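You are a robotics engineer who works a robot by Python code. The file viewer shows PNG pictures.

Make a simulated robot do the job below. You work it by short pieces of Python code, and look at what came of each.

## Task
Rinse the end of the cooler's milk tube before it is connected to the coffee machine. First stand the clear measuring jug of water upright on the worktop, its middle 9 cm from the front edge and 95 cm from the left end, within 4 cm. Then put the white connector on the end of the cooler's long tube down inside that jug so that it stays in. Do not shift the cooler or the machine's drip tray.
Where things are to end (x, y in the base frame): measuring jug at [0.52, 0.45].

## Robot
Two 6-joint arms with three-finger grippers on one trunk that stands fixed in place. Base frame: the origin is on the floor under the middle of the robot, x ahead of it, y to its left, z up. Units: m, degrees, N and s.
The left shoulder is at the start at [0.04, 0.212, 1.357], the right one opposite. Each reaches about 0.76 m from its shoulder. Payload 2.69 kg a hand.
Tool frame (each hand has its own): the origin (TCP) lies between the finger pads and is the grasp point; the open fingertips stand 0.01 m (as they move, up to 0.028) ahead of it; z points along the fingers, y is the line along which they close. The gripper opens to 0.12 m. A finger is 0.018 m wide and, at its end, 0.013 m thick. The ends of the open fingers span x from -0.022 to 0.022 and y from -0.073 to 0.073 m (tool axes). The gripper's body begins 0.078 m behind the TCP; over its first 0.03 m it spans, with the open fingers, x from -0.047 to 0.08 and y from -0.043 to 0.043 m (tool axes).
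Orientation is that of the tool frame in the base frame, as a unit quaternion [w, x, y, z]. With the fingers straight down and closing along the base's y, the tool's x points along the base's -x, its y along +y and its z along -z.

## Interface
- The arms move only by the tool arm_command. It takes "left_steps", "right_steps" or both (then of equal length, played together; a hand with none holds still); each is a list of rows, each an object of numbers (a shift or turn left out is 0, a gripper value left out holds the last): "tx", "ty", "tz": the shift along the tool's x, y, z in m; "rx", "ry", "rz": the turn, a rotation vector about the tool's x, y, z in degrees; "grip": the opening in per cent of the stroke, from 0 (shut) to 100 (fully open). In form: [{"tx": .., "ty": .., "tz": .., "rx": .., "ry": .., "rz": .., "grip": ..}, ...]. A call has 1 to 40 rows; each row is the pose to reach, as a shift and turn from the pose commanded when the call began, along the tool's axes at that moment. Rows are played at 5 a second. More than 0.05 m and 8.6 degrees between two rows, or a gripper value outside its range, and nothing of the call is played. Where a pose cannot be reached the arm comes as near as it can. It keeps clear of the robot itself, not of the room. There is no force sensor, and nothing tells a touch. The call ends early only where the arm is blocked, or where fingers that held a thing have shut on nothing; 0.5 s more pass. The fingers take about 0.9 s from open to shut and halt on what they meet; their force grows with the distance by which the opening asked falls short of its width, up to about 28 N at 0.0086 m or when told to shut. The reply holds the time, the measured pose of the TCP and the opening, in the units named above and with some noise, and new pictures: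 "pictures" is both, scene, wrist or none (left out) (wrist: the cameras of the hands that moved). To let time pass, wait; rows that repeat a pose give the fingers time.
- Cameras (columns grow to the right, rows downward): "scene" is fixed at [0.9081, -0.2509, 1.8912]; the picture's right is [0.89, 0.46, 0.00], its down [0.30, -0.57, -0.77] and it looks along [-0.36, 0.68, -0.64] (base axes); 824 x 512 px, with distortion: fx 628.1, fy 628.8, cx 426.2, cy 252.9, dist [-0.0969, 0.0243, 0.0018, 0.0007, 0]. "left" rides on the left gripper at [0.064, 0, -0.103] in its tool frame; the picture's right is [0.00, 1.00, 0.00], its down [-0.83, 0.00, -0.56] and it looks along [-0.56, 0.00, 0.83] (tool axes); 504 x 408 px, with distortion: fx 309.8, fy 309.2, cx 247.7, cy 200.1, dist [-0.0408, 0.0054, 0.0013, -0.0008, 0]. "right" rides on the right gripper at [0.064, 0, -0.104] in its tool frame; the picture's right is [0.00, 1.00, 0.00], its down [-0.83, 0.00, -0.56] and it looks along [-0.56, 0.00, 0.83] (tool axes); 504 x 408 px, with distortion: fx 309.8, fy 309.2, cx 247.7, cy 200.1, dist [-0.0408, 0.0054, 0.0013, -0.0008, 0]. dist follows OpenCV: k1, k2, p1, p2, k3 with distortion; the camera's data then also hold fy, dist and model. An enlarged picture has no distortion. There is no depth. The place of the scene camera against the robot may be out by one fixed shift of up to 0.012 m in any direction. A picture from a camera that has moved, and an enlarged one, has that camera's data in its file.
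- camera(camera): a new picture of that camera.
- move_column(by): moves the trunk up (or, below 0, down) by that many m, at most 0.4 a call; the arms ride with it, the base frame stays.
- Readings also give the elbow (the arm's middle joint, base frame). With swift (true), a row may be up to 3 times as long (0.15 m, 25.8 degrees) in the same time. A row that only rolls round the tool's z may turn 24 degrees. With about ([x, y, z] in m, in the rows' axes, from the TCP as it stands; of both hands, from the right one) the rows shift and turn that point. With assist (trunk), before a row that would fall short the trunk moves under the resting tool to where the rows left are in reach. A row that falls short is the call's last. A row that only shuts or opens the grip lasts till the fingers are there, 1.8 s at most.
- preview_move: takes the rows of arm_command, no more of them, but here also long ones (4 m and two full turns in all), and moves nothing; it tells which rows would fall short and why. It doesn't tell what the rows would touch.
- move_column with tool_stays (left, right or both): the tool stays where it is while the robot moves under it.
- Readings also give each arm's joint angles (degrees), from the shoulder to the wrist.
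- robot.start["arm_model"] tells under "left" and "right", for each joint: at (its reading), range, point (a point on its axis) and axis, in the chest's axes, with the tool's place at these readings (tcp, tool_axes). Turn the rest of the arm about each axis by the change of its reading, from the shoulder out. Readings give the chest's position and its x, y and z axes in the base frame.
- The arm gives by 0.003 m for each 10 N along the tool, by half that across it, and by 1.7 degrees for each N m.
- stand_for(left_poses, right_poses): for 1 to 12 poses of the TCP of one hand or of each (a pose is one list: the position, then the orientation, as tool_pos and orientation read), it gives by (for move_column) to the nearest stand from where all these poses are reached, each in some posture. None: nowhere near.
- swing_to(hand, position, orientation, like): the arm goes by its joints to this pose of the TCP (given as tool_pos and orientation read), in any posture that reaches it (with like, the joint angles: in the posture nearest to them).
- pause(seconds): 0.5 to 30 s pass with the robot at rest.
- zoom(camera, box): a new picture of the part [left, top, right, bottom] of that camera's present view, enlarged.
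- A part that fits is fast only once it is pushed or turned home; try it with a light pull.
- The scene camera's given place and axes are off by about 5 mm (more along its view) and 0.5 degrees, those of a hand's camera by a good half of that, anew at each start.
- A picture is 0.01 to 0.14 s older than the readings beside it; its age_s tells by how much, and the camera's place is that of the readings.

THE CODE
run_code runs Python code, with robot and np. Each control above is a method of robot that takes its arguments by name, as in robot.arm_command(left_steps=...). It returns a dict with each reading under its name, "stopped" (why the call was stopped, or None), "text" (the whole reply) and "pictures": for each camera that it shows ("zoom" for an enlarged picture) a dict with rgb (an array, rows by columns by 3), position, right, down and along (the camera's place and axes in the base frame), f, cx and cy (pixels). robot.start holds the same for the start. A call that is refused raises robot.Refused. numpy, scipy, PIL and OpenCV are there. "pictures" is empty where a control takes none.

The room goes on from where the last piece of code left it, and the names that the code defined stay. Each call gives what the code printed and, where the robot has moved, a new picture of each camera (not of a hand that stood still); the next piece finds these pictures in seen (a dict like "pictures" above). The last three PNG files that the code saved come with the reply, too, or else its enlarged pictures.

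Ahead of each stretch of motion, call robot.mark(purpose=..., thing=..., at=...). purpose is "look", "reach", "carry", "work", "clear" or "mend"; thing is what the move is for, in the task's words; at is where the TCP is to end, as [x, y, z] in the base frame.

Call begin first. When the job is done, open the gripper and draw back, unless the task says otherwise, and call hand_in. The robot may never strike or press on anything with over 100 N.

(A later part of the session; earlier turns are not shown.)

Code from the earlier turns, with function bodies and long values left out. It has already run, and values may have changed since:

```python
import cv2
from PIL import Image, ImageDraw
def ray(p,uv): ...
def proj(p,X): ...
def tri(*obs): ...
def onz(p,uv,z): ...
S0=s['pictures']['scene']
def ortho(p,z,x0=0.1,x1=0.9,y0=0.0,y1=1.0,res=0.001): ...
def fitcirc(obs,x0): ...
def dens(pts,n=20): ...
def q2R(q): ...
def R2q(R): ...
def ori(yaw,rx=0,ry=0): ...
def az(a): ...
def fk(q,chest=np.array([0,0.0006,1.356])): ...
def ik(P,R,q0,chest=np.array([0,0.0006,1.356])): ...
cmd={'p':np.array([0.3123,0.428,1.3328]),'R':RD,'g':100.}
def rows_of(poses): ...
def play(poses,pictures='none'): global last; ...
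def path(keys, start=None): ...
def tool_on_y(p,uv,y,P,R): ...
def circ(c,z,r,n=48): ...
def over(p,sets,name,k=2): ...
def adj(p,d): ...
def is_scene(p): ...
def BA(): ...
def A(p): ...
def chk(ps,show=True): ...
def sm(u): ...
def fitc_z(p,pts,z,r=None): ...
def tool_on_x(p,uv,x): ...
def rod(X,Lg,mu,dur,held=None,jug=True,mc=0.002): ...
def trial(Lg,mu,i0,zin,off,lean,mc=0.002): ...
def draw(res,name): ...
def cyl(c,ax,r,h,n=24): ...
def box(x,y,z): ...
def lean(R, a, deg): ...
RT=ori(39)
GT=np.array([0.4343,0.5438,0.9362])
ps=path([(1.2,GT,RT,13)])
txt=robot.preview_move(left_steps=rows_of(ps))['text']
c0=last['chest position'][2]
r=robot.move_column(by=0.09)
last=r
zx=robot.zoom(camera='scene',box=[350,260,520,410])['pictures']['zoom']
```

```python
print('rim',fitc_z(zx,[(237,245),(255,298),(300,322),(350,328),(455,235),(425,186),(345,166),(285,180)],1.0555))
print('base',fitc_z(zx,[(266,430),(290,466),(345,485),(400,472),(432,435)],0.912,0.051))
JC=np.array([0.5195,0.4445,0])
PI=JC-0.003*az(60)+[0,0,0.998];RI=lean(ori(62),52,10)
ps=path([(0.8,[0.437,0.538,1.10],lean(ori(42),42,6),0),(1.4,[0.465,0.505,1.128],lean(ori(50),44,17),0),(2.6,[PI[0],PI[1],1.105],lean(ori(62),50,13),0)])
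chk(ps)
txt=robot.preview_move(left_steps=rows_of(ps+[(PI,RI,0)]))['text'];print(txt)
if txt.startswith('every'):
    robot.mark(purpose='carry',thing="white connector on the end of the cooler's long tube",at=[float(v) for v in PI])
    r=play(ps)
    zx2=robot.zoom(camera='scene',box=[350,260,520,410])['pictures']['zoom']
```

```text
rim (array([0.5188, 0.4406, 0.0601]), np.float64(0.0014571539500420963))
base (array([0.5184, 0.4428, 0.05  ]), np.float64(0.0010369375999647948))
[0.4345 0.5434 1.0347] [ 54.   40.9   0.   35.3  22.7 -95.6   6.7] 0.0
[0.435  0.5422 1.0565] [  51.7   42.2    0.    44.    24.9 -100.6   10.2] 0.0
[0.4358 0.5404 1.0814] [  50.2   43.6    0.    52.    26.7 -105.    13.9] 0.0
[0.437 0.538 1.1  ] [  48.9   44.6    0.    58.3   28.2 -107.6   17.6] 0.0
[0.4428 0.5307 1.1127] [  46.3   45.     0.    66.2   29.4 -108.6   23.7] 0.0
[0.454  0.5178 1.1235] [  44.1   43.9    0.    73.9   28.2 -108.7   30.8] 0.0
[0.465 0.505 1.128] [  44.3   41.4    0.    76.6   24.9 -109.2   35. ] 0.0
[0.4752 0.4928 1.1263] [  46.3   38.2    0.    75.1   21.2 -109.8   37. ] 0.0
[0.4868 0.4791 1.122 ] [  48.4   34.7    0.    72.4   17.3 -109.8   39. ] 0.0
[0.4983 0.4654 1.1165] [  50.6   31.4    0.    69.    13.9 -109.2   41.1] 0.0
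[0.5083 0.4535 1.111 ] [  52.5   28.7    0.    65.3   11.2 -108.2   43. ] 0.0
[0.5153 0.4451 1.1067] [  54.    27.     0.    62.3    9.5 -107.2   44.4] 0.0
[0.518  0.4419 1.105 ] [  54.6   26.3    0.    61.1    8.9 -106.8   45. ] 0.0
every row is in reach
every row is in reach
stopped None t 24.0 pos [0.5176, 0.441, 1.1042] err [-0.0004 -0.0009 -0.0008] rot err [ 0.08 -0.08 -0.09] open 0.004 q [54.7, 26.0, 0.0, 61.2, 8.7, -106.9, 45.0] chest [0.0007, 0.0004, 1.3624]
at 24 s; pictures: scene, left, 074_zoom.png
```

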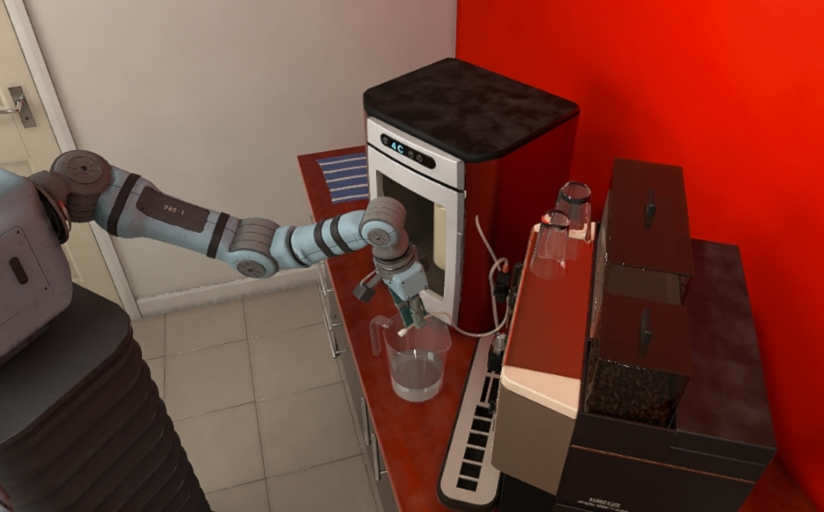

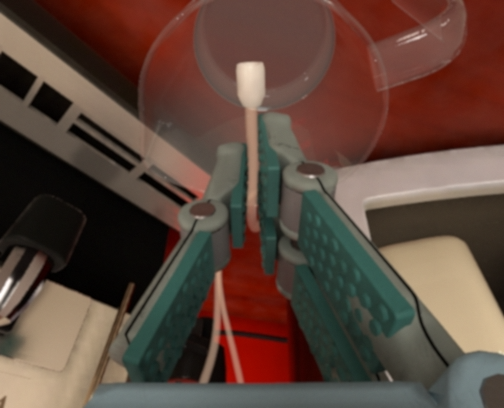

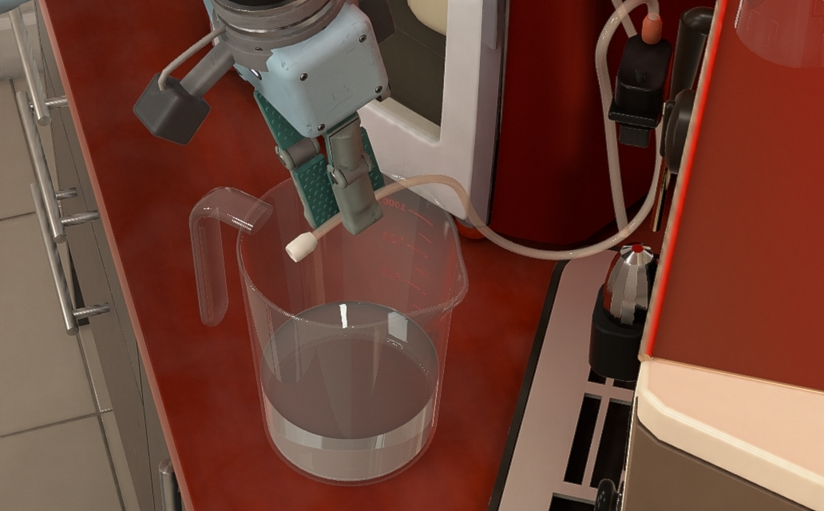

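```python
L9=seen['left']
print('rim by hand cam',fitc_z(L9,[(138,100),(148,55),(175,15),(143,140),(388,95),(375,45),(345,8),(380,135),(362,162)],1.0555))
ps=path([(2.2,PI,RI,0)])
txt=robot.preview_move(left_steps=rows_of(ps))['text'];print(txt)
if txt.startswith('every'):
    robot.mark(purpose='carry',thing="white connector on the end of the cooler's long tube",at=[float(v) for v in PI])
    r=play(ps)
    zx3=robot.zoom(camera='scene',box=[350,260,520,410])['pictures']['zoom']
```

```text
rim by hand cam (array([0.5197, 0.443 , 0.0608]), np.float64(0.0017865691589918561))
every row is in reach
stopped None t 26.4 pos [0.5181, 0.4436, 0.9979] err [ 0.0001  0.0017 -0.0001] rot err [ 0.01 -0.07 -0.02] open 0.004 q [51.9, 24.0, 0.0, 41.5, 9.1, -87.3, 44.0] chest [0.0007, 0.0004, 1.3624]
at 26 s; pictures: scene, left, 078_zoom.png
```

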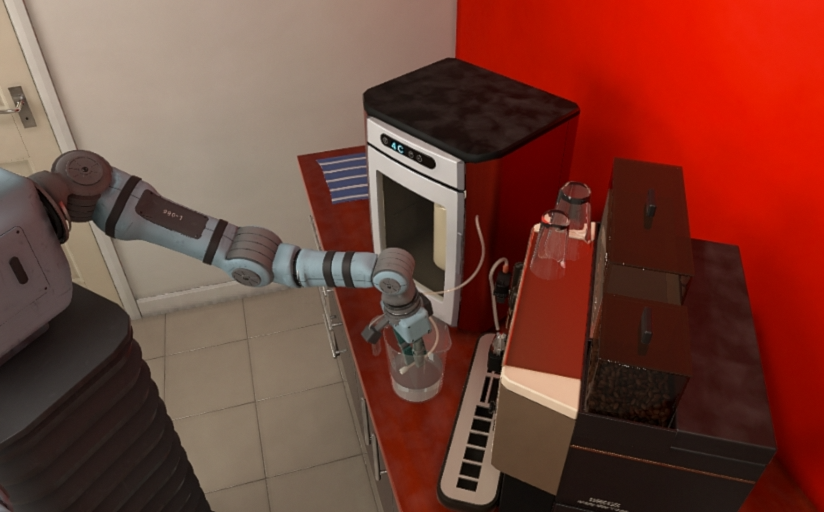

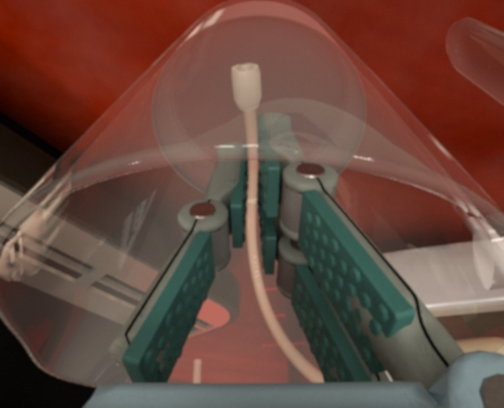

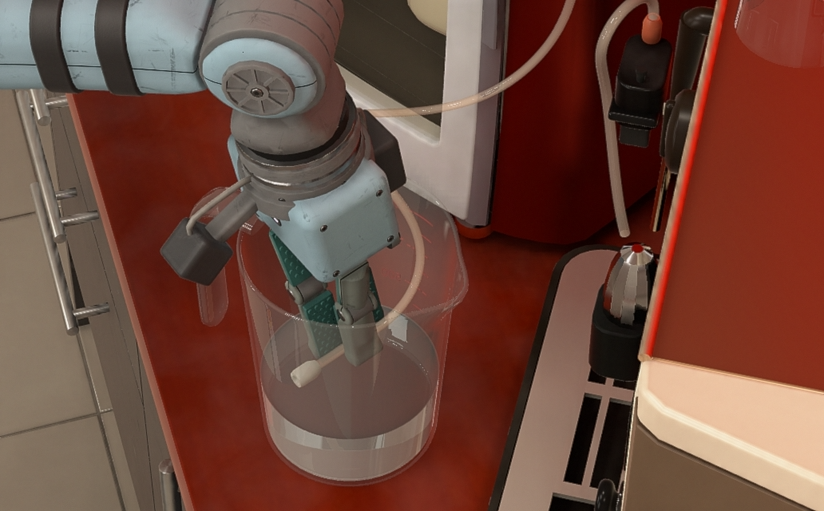

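```python
L10=seen['left']
zy=robot.zoom(camera='scene',box=[350,205,510,375])['pictures']['zoom']
zz=robot.zoom(camera='scene',box=[395,275,465,365])['pictures']['zoom']
z0=robot.zoom(camera='left',box=[220,150,504,408])['pictures']['zoom']
```

```text
at 26 s; pictures: 080_zoom.png, 081_zoom.png, 082_zoom.png
```

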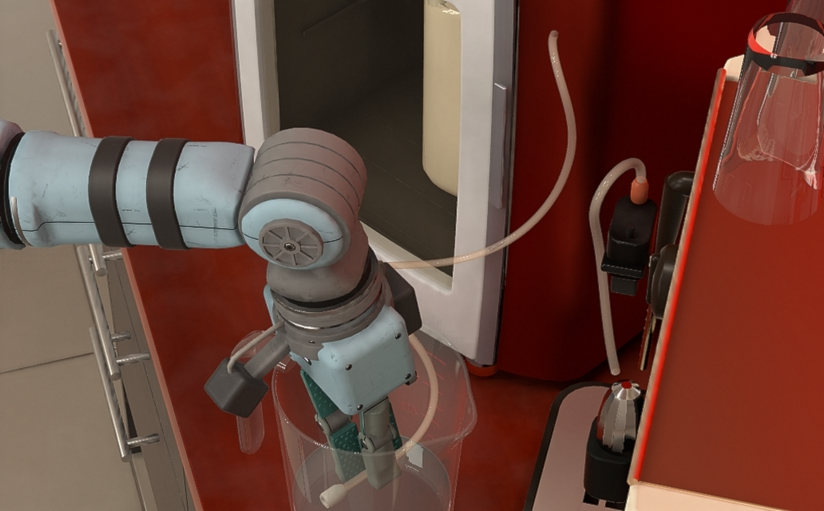

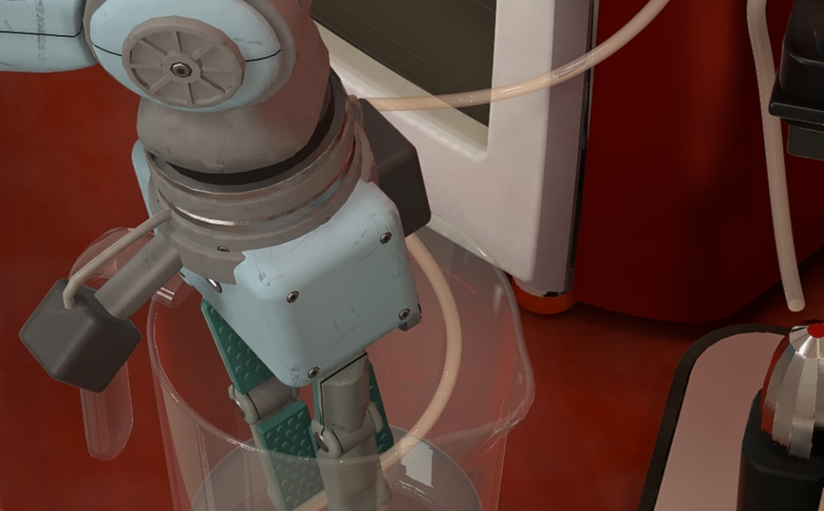

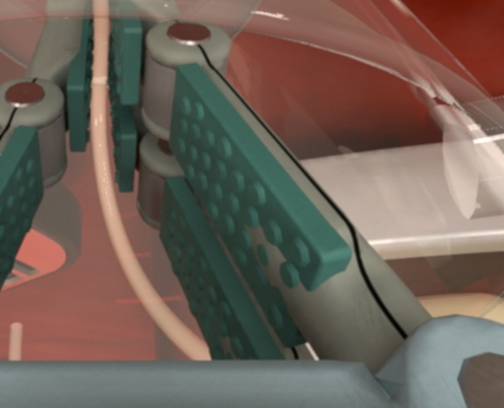

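```python
robot.mark(purpose='clear',thing="white connector on the end of the cooler's long tube",at=[float(v) for v in PI])
r=play([(PI,RI,25)])
zx4=robot.zoom(camera='scene',box=[350,260,520,410])['pictures']['zoom']
```

```text
stopped None t 27.2 pos [0.519, 0.4413, 0.9981] err [ 0.001  -0.0006  0.0001] rot err [ 0.11 -0.02 -0.01] open 0.0302 q [51.6, 24.0, 0.0, 42.0, 9.1, -87.6, 44.1] chest [0.0008, 0.0003, 1.3624]
at 27 s; pictures: scene, left, 084_zoom.png
```

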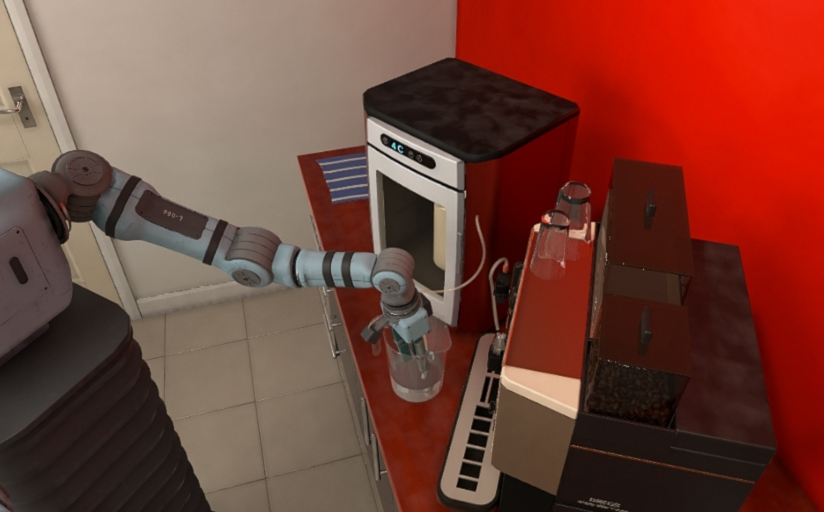

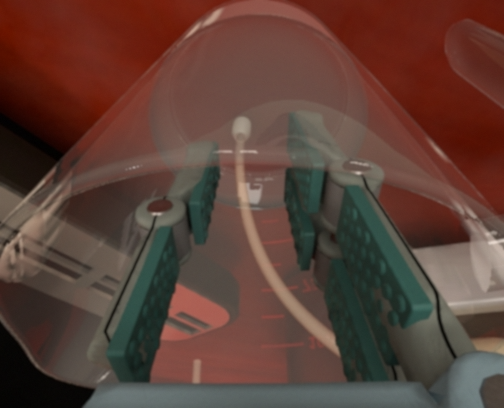

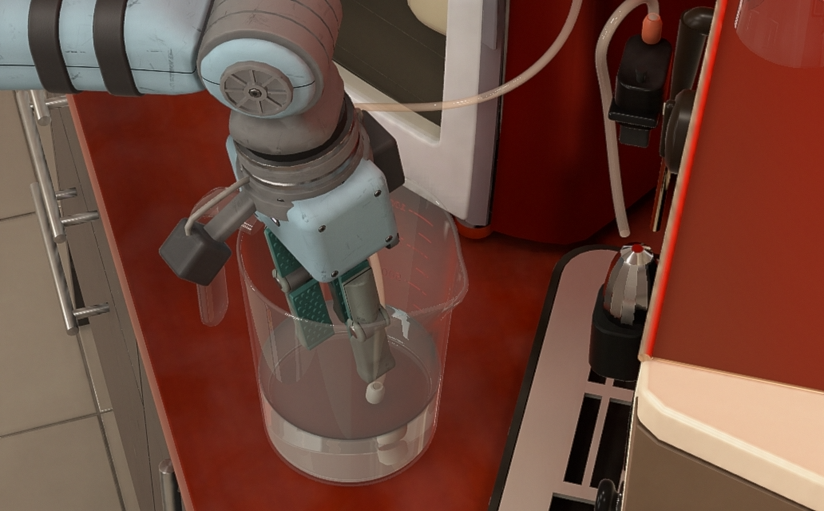

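```python
L11=seen['left'];Pm=np.array(last['left_tool_pos']);Rm=q2R(last['left_orientation'])
print('connector',tri((A(L11),(241,128)),(A(zx4),(375,394))))
lh=dens([(240,145),(243,200),(255,250),(275,285),(300,318),(335,347)])
for u in [(388,300),(385,275),(380,255)]:
    c=[tri((A(L11),tuple(q)),(A(zx4),u)) for q in lh];i=int(np.argmin([k[1][0] for k in c]));print(lh[i],c[i],'tool',Rm.inv().apply(c[i][0]-Pm))
PO=PI+0.011*az(255)+[0,0,0.098];PE=np.array([0.47,0.34,1.16])
ps=path([(0.6,PI+0.004*az(255)+[0,0,0.028],RI,22),(1.4,PO,lean(ori(60),50,14),22),(3.2,PE,lean(ori(35),18,48),100)])
chk(ps)
```

```text
connector (array([0.5324, 0.4475, 0.9318]), [0.0002, 0.0002])
[250.2 230. ] (array([0.5326, 0.4626, 0.9965]), [0.0001, 0.0001]) tool [-0.0245 -0.0019  0.006 ]
[261.  260.5] (array([0.5289, 0.466 , 1.0118]), [0.0001, 0.0001]) tool [-0.0284  0.0025 -0.009 ]
[275. 285.] (array([0.5242, 0.4688, 1.0229]), [0.0002, 0.0002]) tool [-0.0306  0.0077 -0.02  ]
[0.5178 0.4412 1.0026] [ 51.5  24.1   0.   43.1   9.2 -88.6  44.2] 0.0
[0.5174 0.4397 1.0134] [ 51.3  24.3   0.   46.1   9.4 -91.4  44.6] 0.0
[0.517 0.438 1.026] [ 51.3  24.6   0.   49.    9.6 -94.3  44.9] 0.0
[0.5166 0.4367 1.0417] [ 51.4  24.8   0.   52.6   9.7 -97.7  45.2] 0.0
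[0.5162 0.4353 1.0617] [  51.4   25.1    0.    57.2    9.5 -101.5   45.2] 0.0
[0.5158 0.4336 1.0813] [  51.6   25.3    0.    61.7    9.1 -104.9   45.1] 0.0
[0.5152 0.4313 1.096 ] [  51.3   25.3    0.    65.7    8.7 -107.4   44.9] 0.0
[0.513  0.426  1.1066] [  49.5   25.4    0.    71.9    8.8 -109.4   44.8] 0.0
[0.5085 0.4165 1.117 ] [  45.9   25.6    0.    81.1    9.7 -111.2   44.9] 0.0
[0.5024 0.4041 1.1268] [  41.5   25.9    0.    91.3   10.8 -112.    45. ] 0.0
[0.4954 0.3899 1.1359] [  37.    26.3    0.   101.3   11.7 -111.6   45.1] 0.0
[0.4881 0.3754 1.1439] [  32.5   26.6    0.   110.1   12.3 -110.1   44.8] 0.0
[0.4812 0.3619 1.1505] [  28.3   26.8    0.   117.4   12.3 -107.8   44.4] 0.0
[0.4754 0.3506 1.1556] [  24.9   26.9    0.   122.8   12.1 -105.3   43.8] 0.0
[0.4715 0.3429 1.1589] [  22.4   27.     0.   126.2   11.7 -103.2   43.3] 0.0
[0.47 0.34 1.16] [  21.5   27.     0.   127.4   11.6 -102.3   43.1] 0.0
every row is in reach
at 28 s; pictures: scene
```

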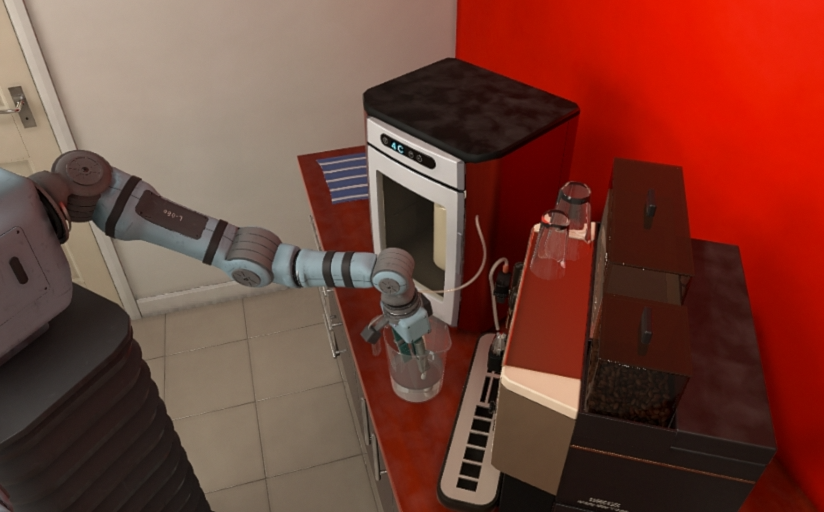

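```python
PO=PI+RI.apply([0.003,-0.007,-0.10]);PE=np.array([0.465,0.33,1.15])
ps=path([(0.6,PI+RI.apply([0.001,-0.004,-0.022]),RI,25),(1.6,PO,lean(ori(62),50,13),25),(3.4,PE,lean(ori(40),20,46),100)])
chk(ps)
txt=robot.preview_move(left_steps=rows_of(ps))['text']
if txt.startswith('every'):
    robot.mark(purpose='clear',thing="white connector on the end of the cooler's long tube",at=[float(v) for v in PE])
    r=play(ps)
    zx5=robot.zoom(camera='scene',box=[350,260,520,410])['pictures']['zoom']
```

```text
[0.5182 0.4409 1.0015] [ 51.6  24.    0.   42.7   9.1 -88.3  44.2] 0.0
[0.5185 0.4386 1.0098] [ 51.5  24.    0.   45.    9.2 -90.4  44.6] 0.0
[0.5187 0.4361 1.0196] [ 51.5  24.1   0.   47.4   9.2 -92.8  45. ] 0.0
[0.5183 0.4339 1.0322] [ 51.4  24.2   0.   50.6   9.3 -95.8  45.4] 0.0
[0.5173 0.4316 1.0491] [ 51.3  24.4   0.   54.8   9.4 -99.5  45.9] 0.0
[0.5159 0.4291 1.0673] [  51.3   24.7    0.    59.2    9.3 -103.2   46.5] 0.0
[0.5141 0.426  1.084 ] [  51.3   24.8    0.    63.3    9.2 -106.6   47. ] 0.0
[0.5121 0.4223 1.0962] [  50.9   24.7    0.    67.1    9.  -109.2   47.6] 0.0
[0.5089 0.4159 1.1051] [  49.1   24.6    0.    73.     9.1 -111.4   48.3] 0.0
[0.5037 0.4057 1.1138] [  45.6   24.6    0.    81.9    9.7 -113.2   48.9] 0.0
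[0.4972 0.3929 1.1221] [  41.4   24.5    0.    91.9   10.2 -114.2   49.1] 0.0
[0.49   0.3787 1.1297] [  36.9   24.3    0.   101.7   10.2 -114.    49. ] 0.0
[0.4827 0.3644 1.1364] [  32.5   23.9    0.   110.4    9.7 -112.8   48.2] 0.0
[0.4759 0.3512 1.142 ] [  28.4   23.3    0.   117.7    8.7 -110.7   47.1] 0.0
[0.4703 0.3402 1.1463] [  25.    22.7    0.   123.1    7.7 -108.4   45.8] 0.0
[0.4664 0.3328 1.149 ] [  22.6   22.3    0.   126.4    6.8 -106.4   44.7] 0.0
[0.465 0.33  1.15 ] [  21.7   22.1    0.   127.6    6.5 -105.6   44.3] 0.0
every row is in reach
stopped None t 32.7 pos [0.4676, 0.3299, 1.151] err [ 0.0026 -0.0001  0.001 ] rot err [-0.37  0.11 -0.15] open 0.1198 q [22.3, 22.0, 0.0, 127.1, 6.8, -105.6, 44.2] chest [0.0007, 0.0002, 1.3624]
at 33 s; pictures: scene, left, 091_zoom.png
```

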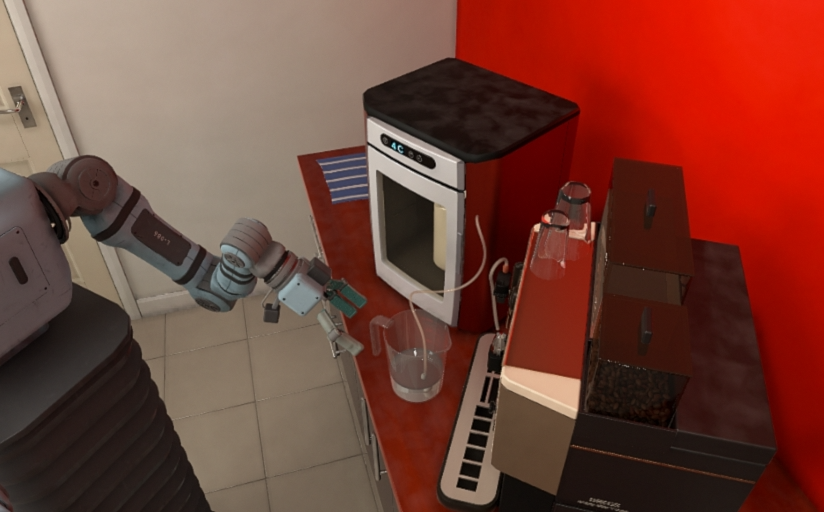

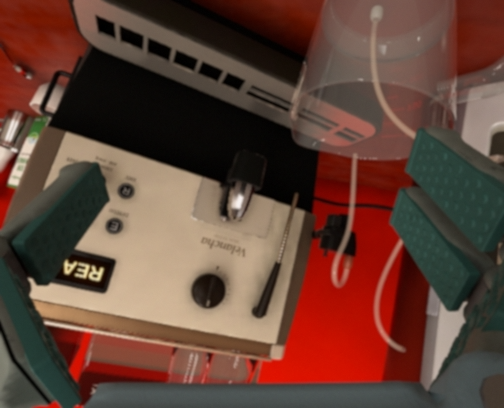

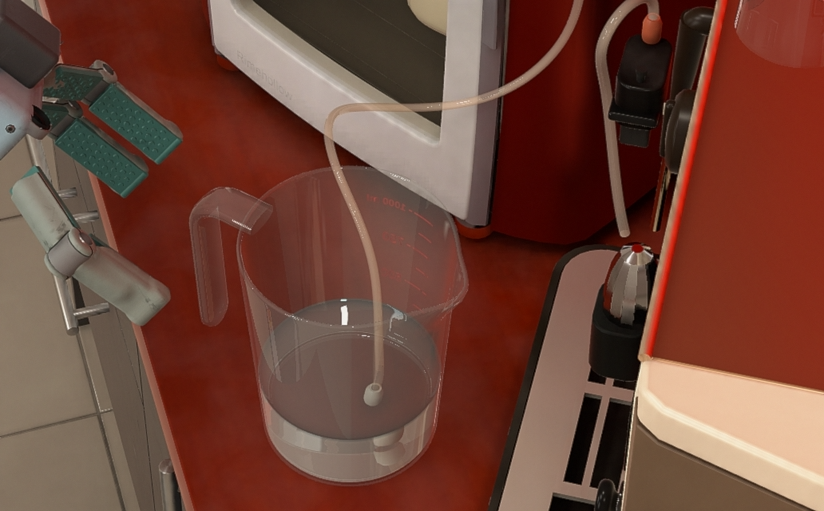

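```python
L12=seen['left']
print('connector',tri((A(L12),(377,13)),(A(zx5),(373,395))))
robot.pause(seconds=4)
zx6=robot.zoom(camera='scene',box=[350,260,520,410])['pictures']['zoom']
S9=robot.camera(camera='scene')['pictures']['scene']
def shift(a,b,bx):
    l,t,r_,b_=bx;g=lambda p:cv2.cvtColor(np.ascontiguousarray(p['rgb'][t:b_,l:r_]),cv2.COLOR_RGB2GRAY).astype(np.float32)
    return np.round(cv2.phaseCorrelate(g(a),g(b),cv2.createHanningWindow((r_-l,b_-t),cv2.CV_32F))[0],2)
print('connector drift px',shift(zx5,zx6,(349,371,397,419)),'loop',shift(zx5,zx6,(310,90,374,154)))
print('cooler px',shift(S0,S9,(370,60,562,188)),'tray px',shift(S0,S9,(436,410,500,506)))
print('jug',fitc_z(zx6,[(266,430),(290,466),(345,485),(400,472),(432,435)],0.912,0.051))
Image.fromarray(np.clip(np.abs(S9['rgb'].astype(int)-S0['rgb'])*4,0,255).astype(np.uint8)).save('a.png')
Image.fromarray(np.clip(np.abs(zx6['rgb'].astype(int)-zx5['rgb'])*4,0,255).astype(np.uint8)).save('b.png')
Image.fromarray(zx6['rgb']).save('c.png')
```

```text
connector (array([0.5319, 0.4465, 0.9331]), [0.001, 0.001])
connector drift px [-0.01  0.  ] loop [0.04 0.05]
cooler px [0.01 0.  ] tray px [-0.03  0.04]
jug (array([0.5184, 0.4428, 0.05  ]), np.float64(0.0010369375999647948))
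at 37 s; pictures: scene, a.png, b.png, c.png
```

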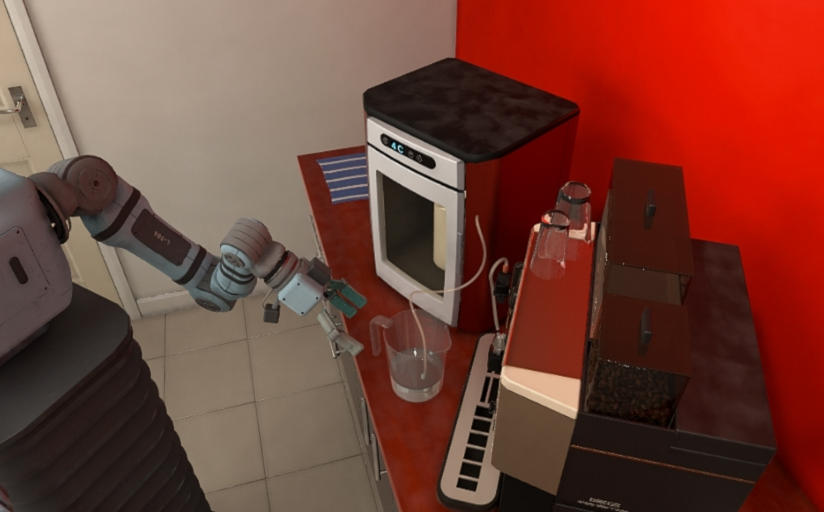

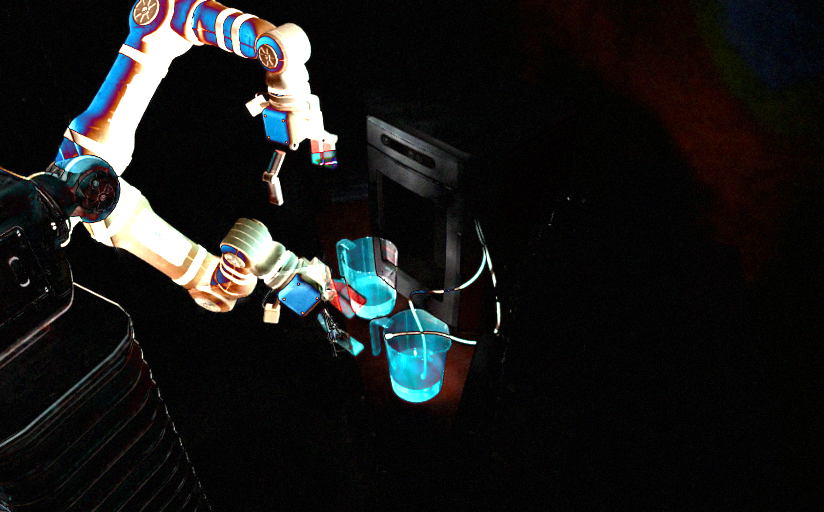

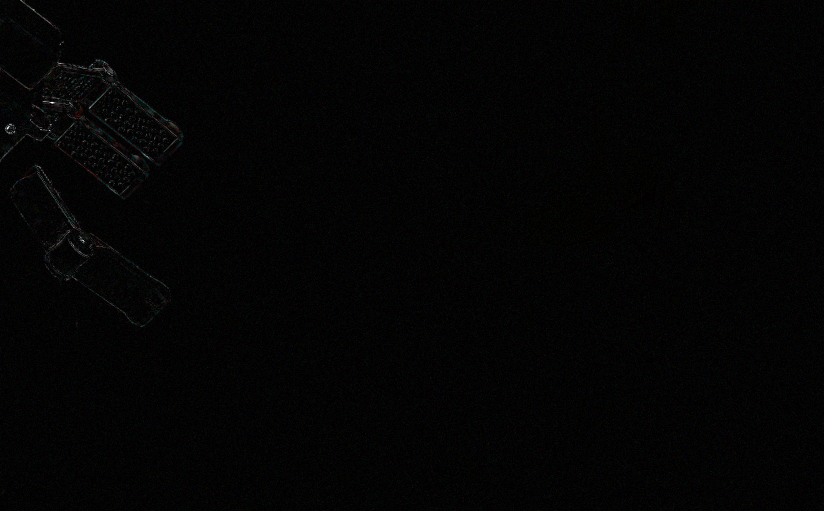

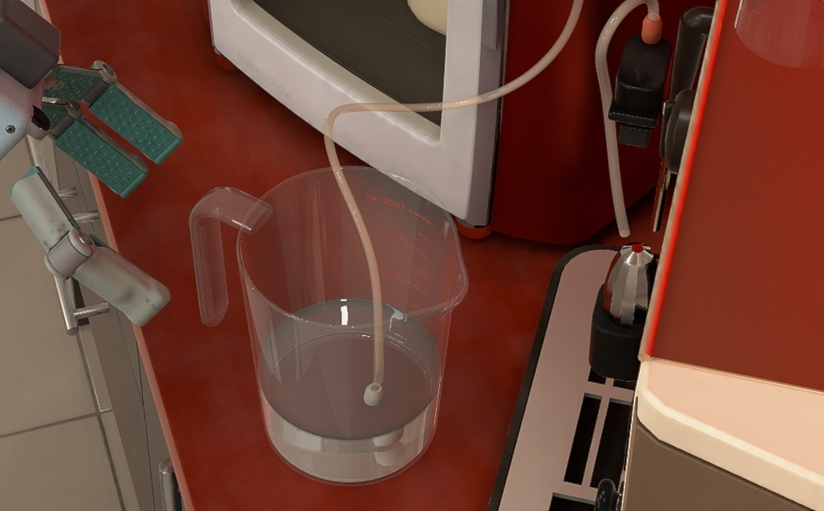

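Request:
hand_in()

```text
Handed in.
```

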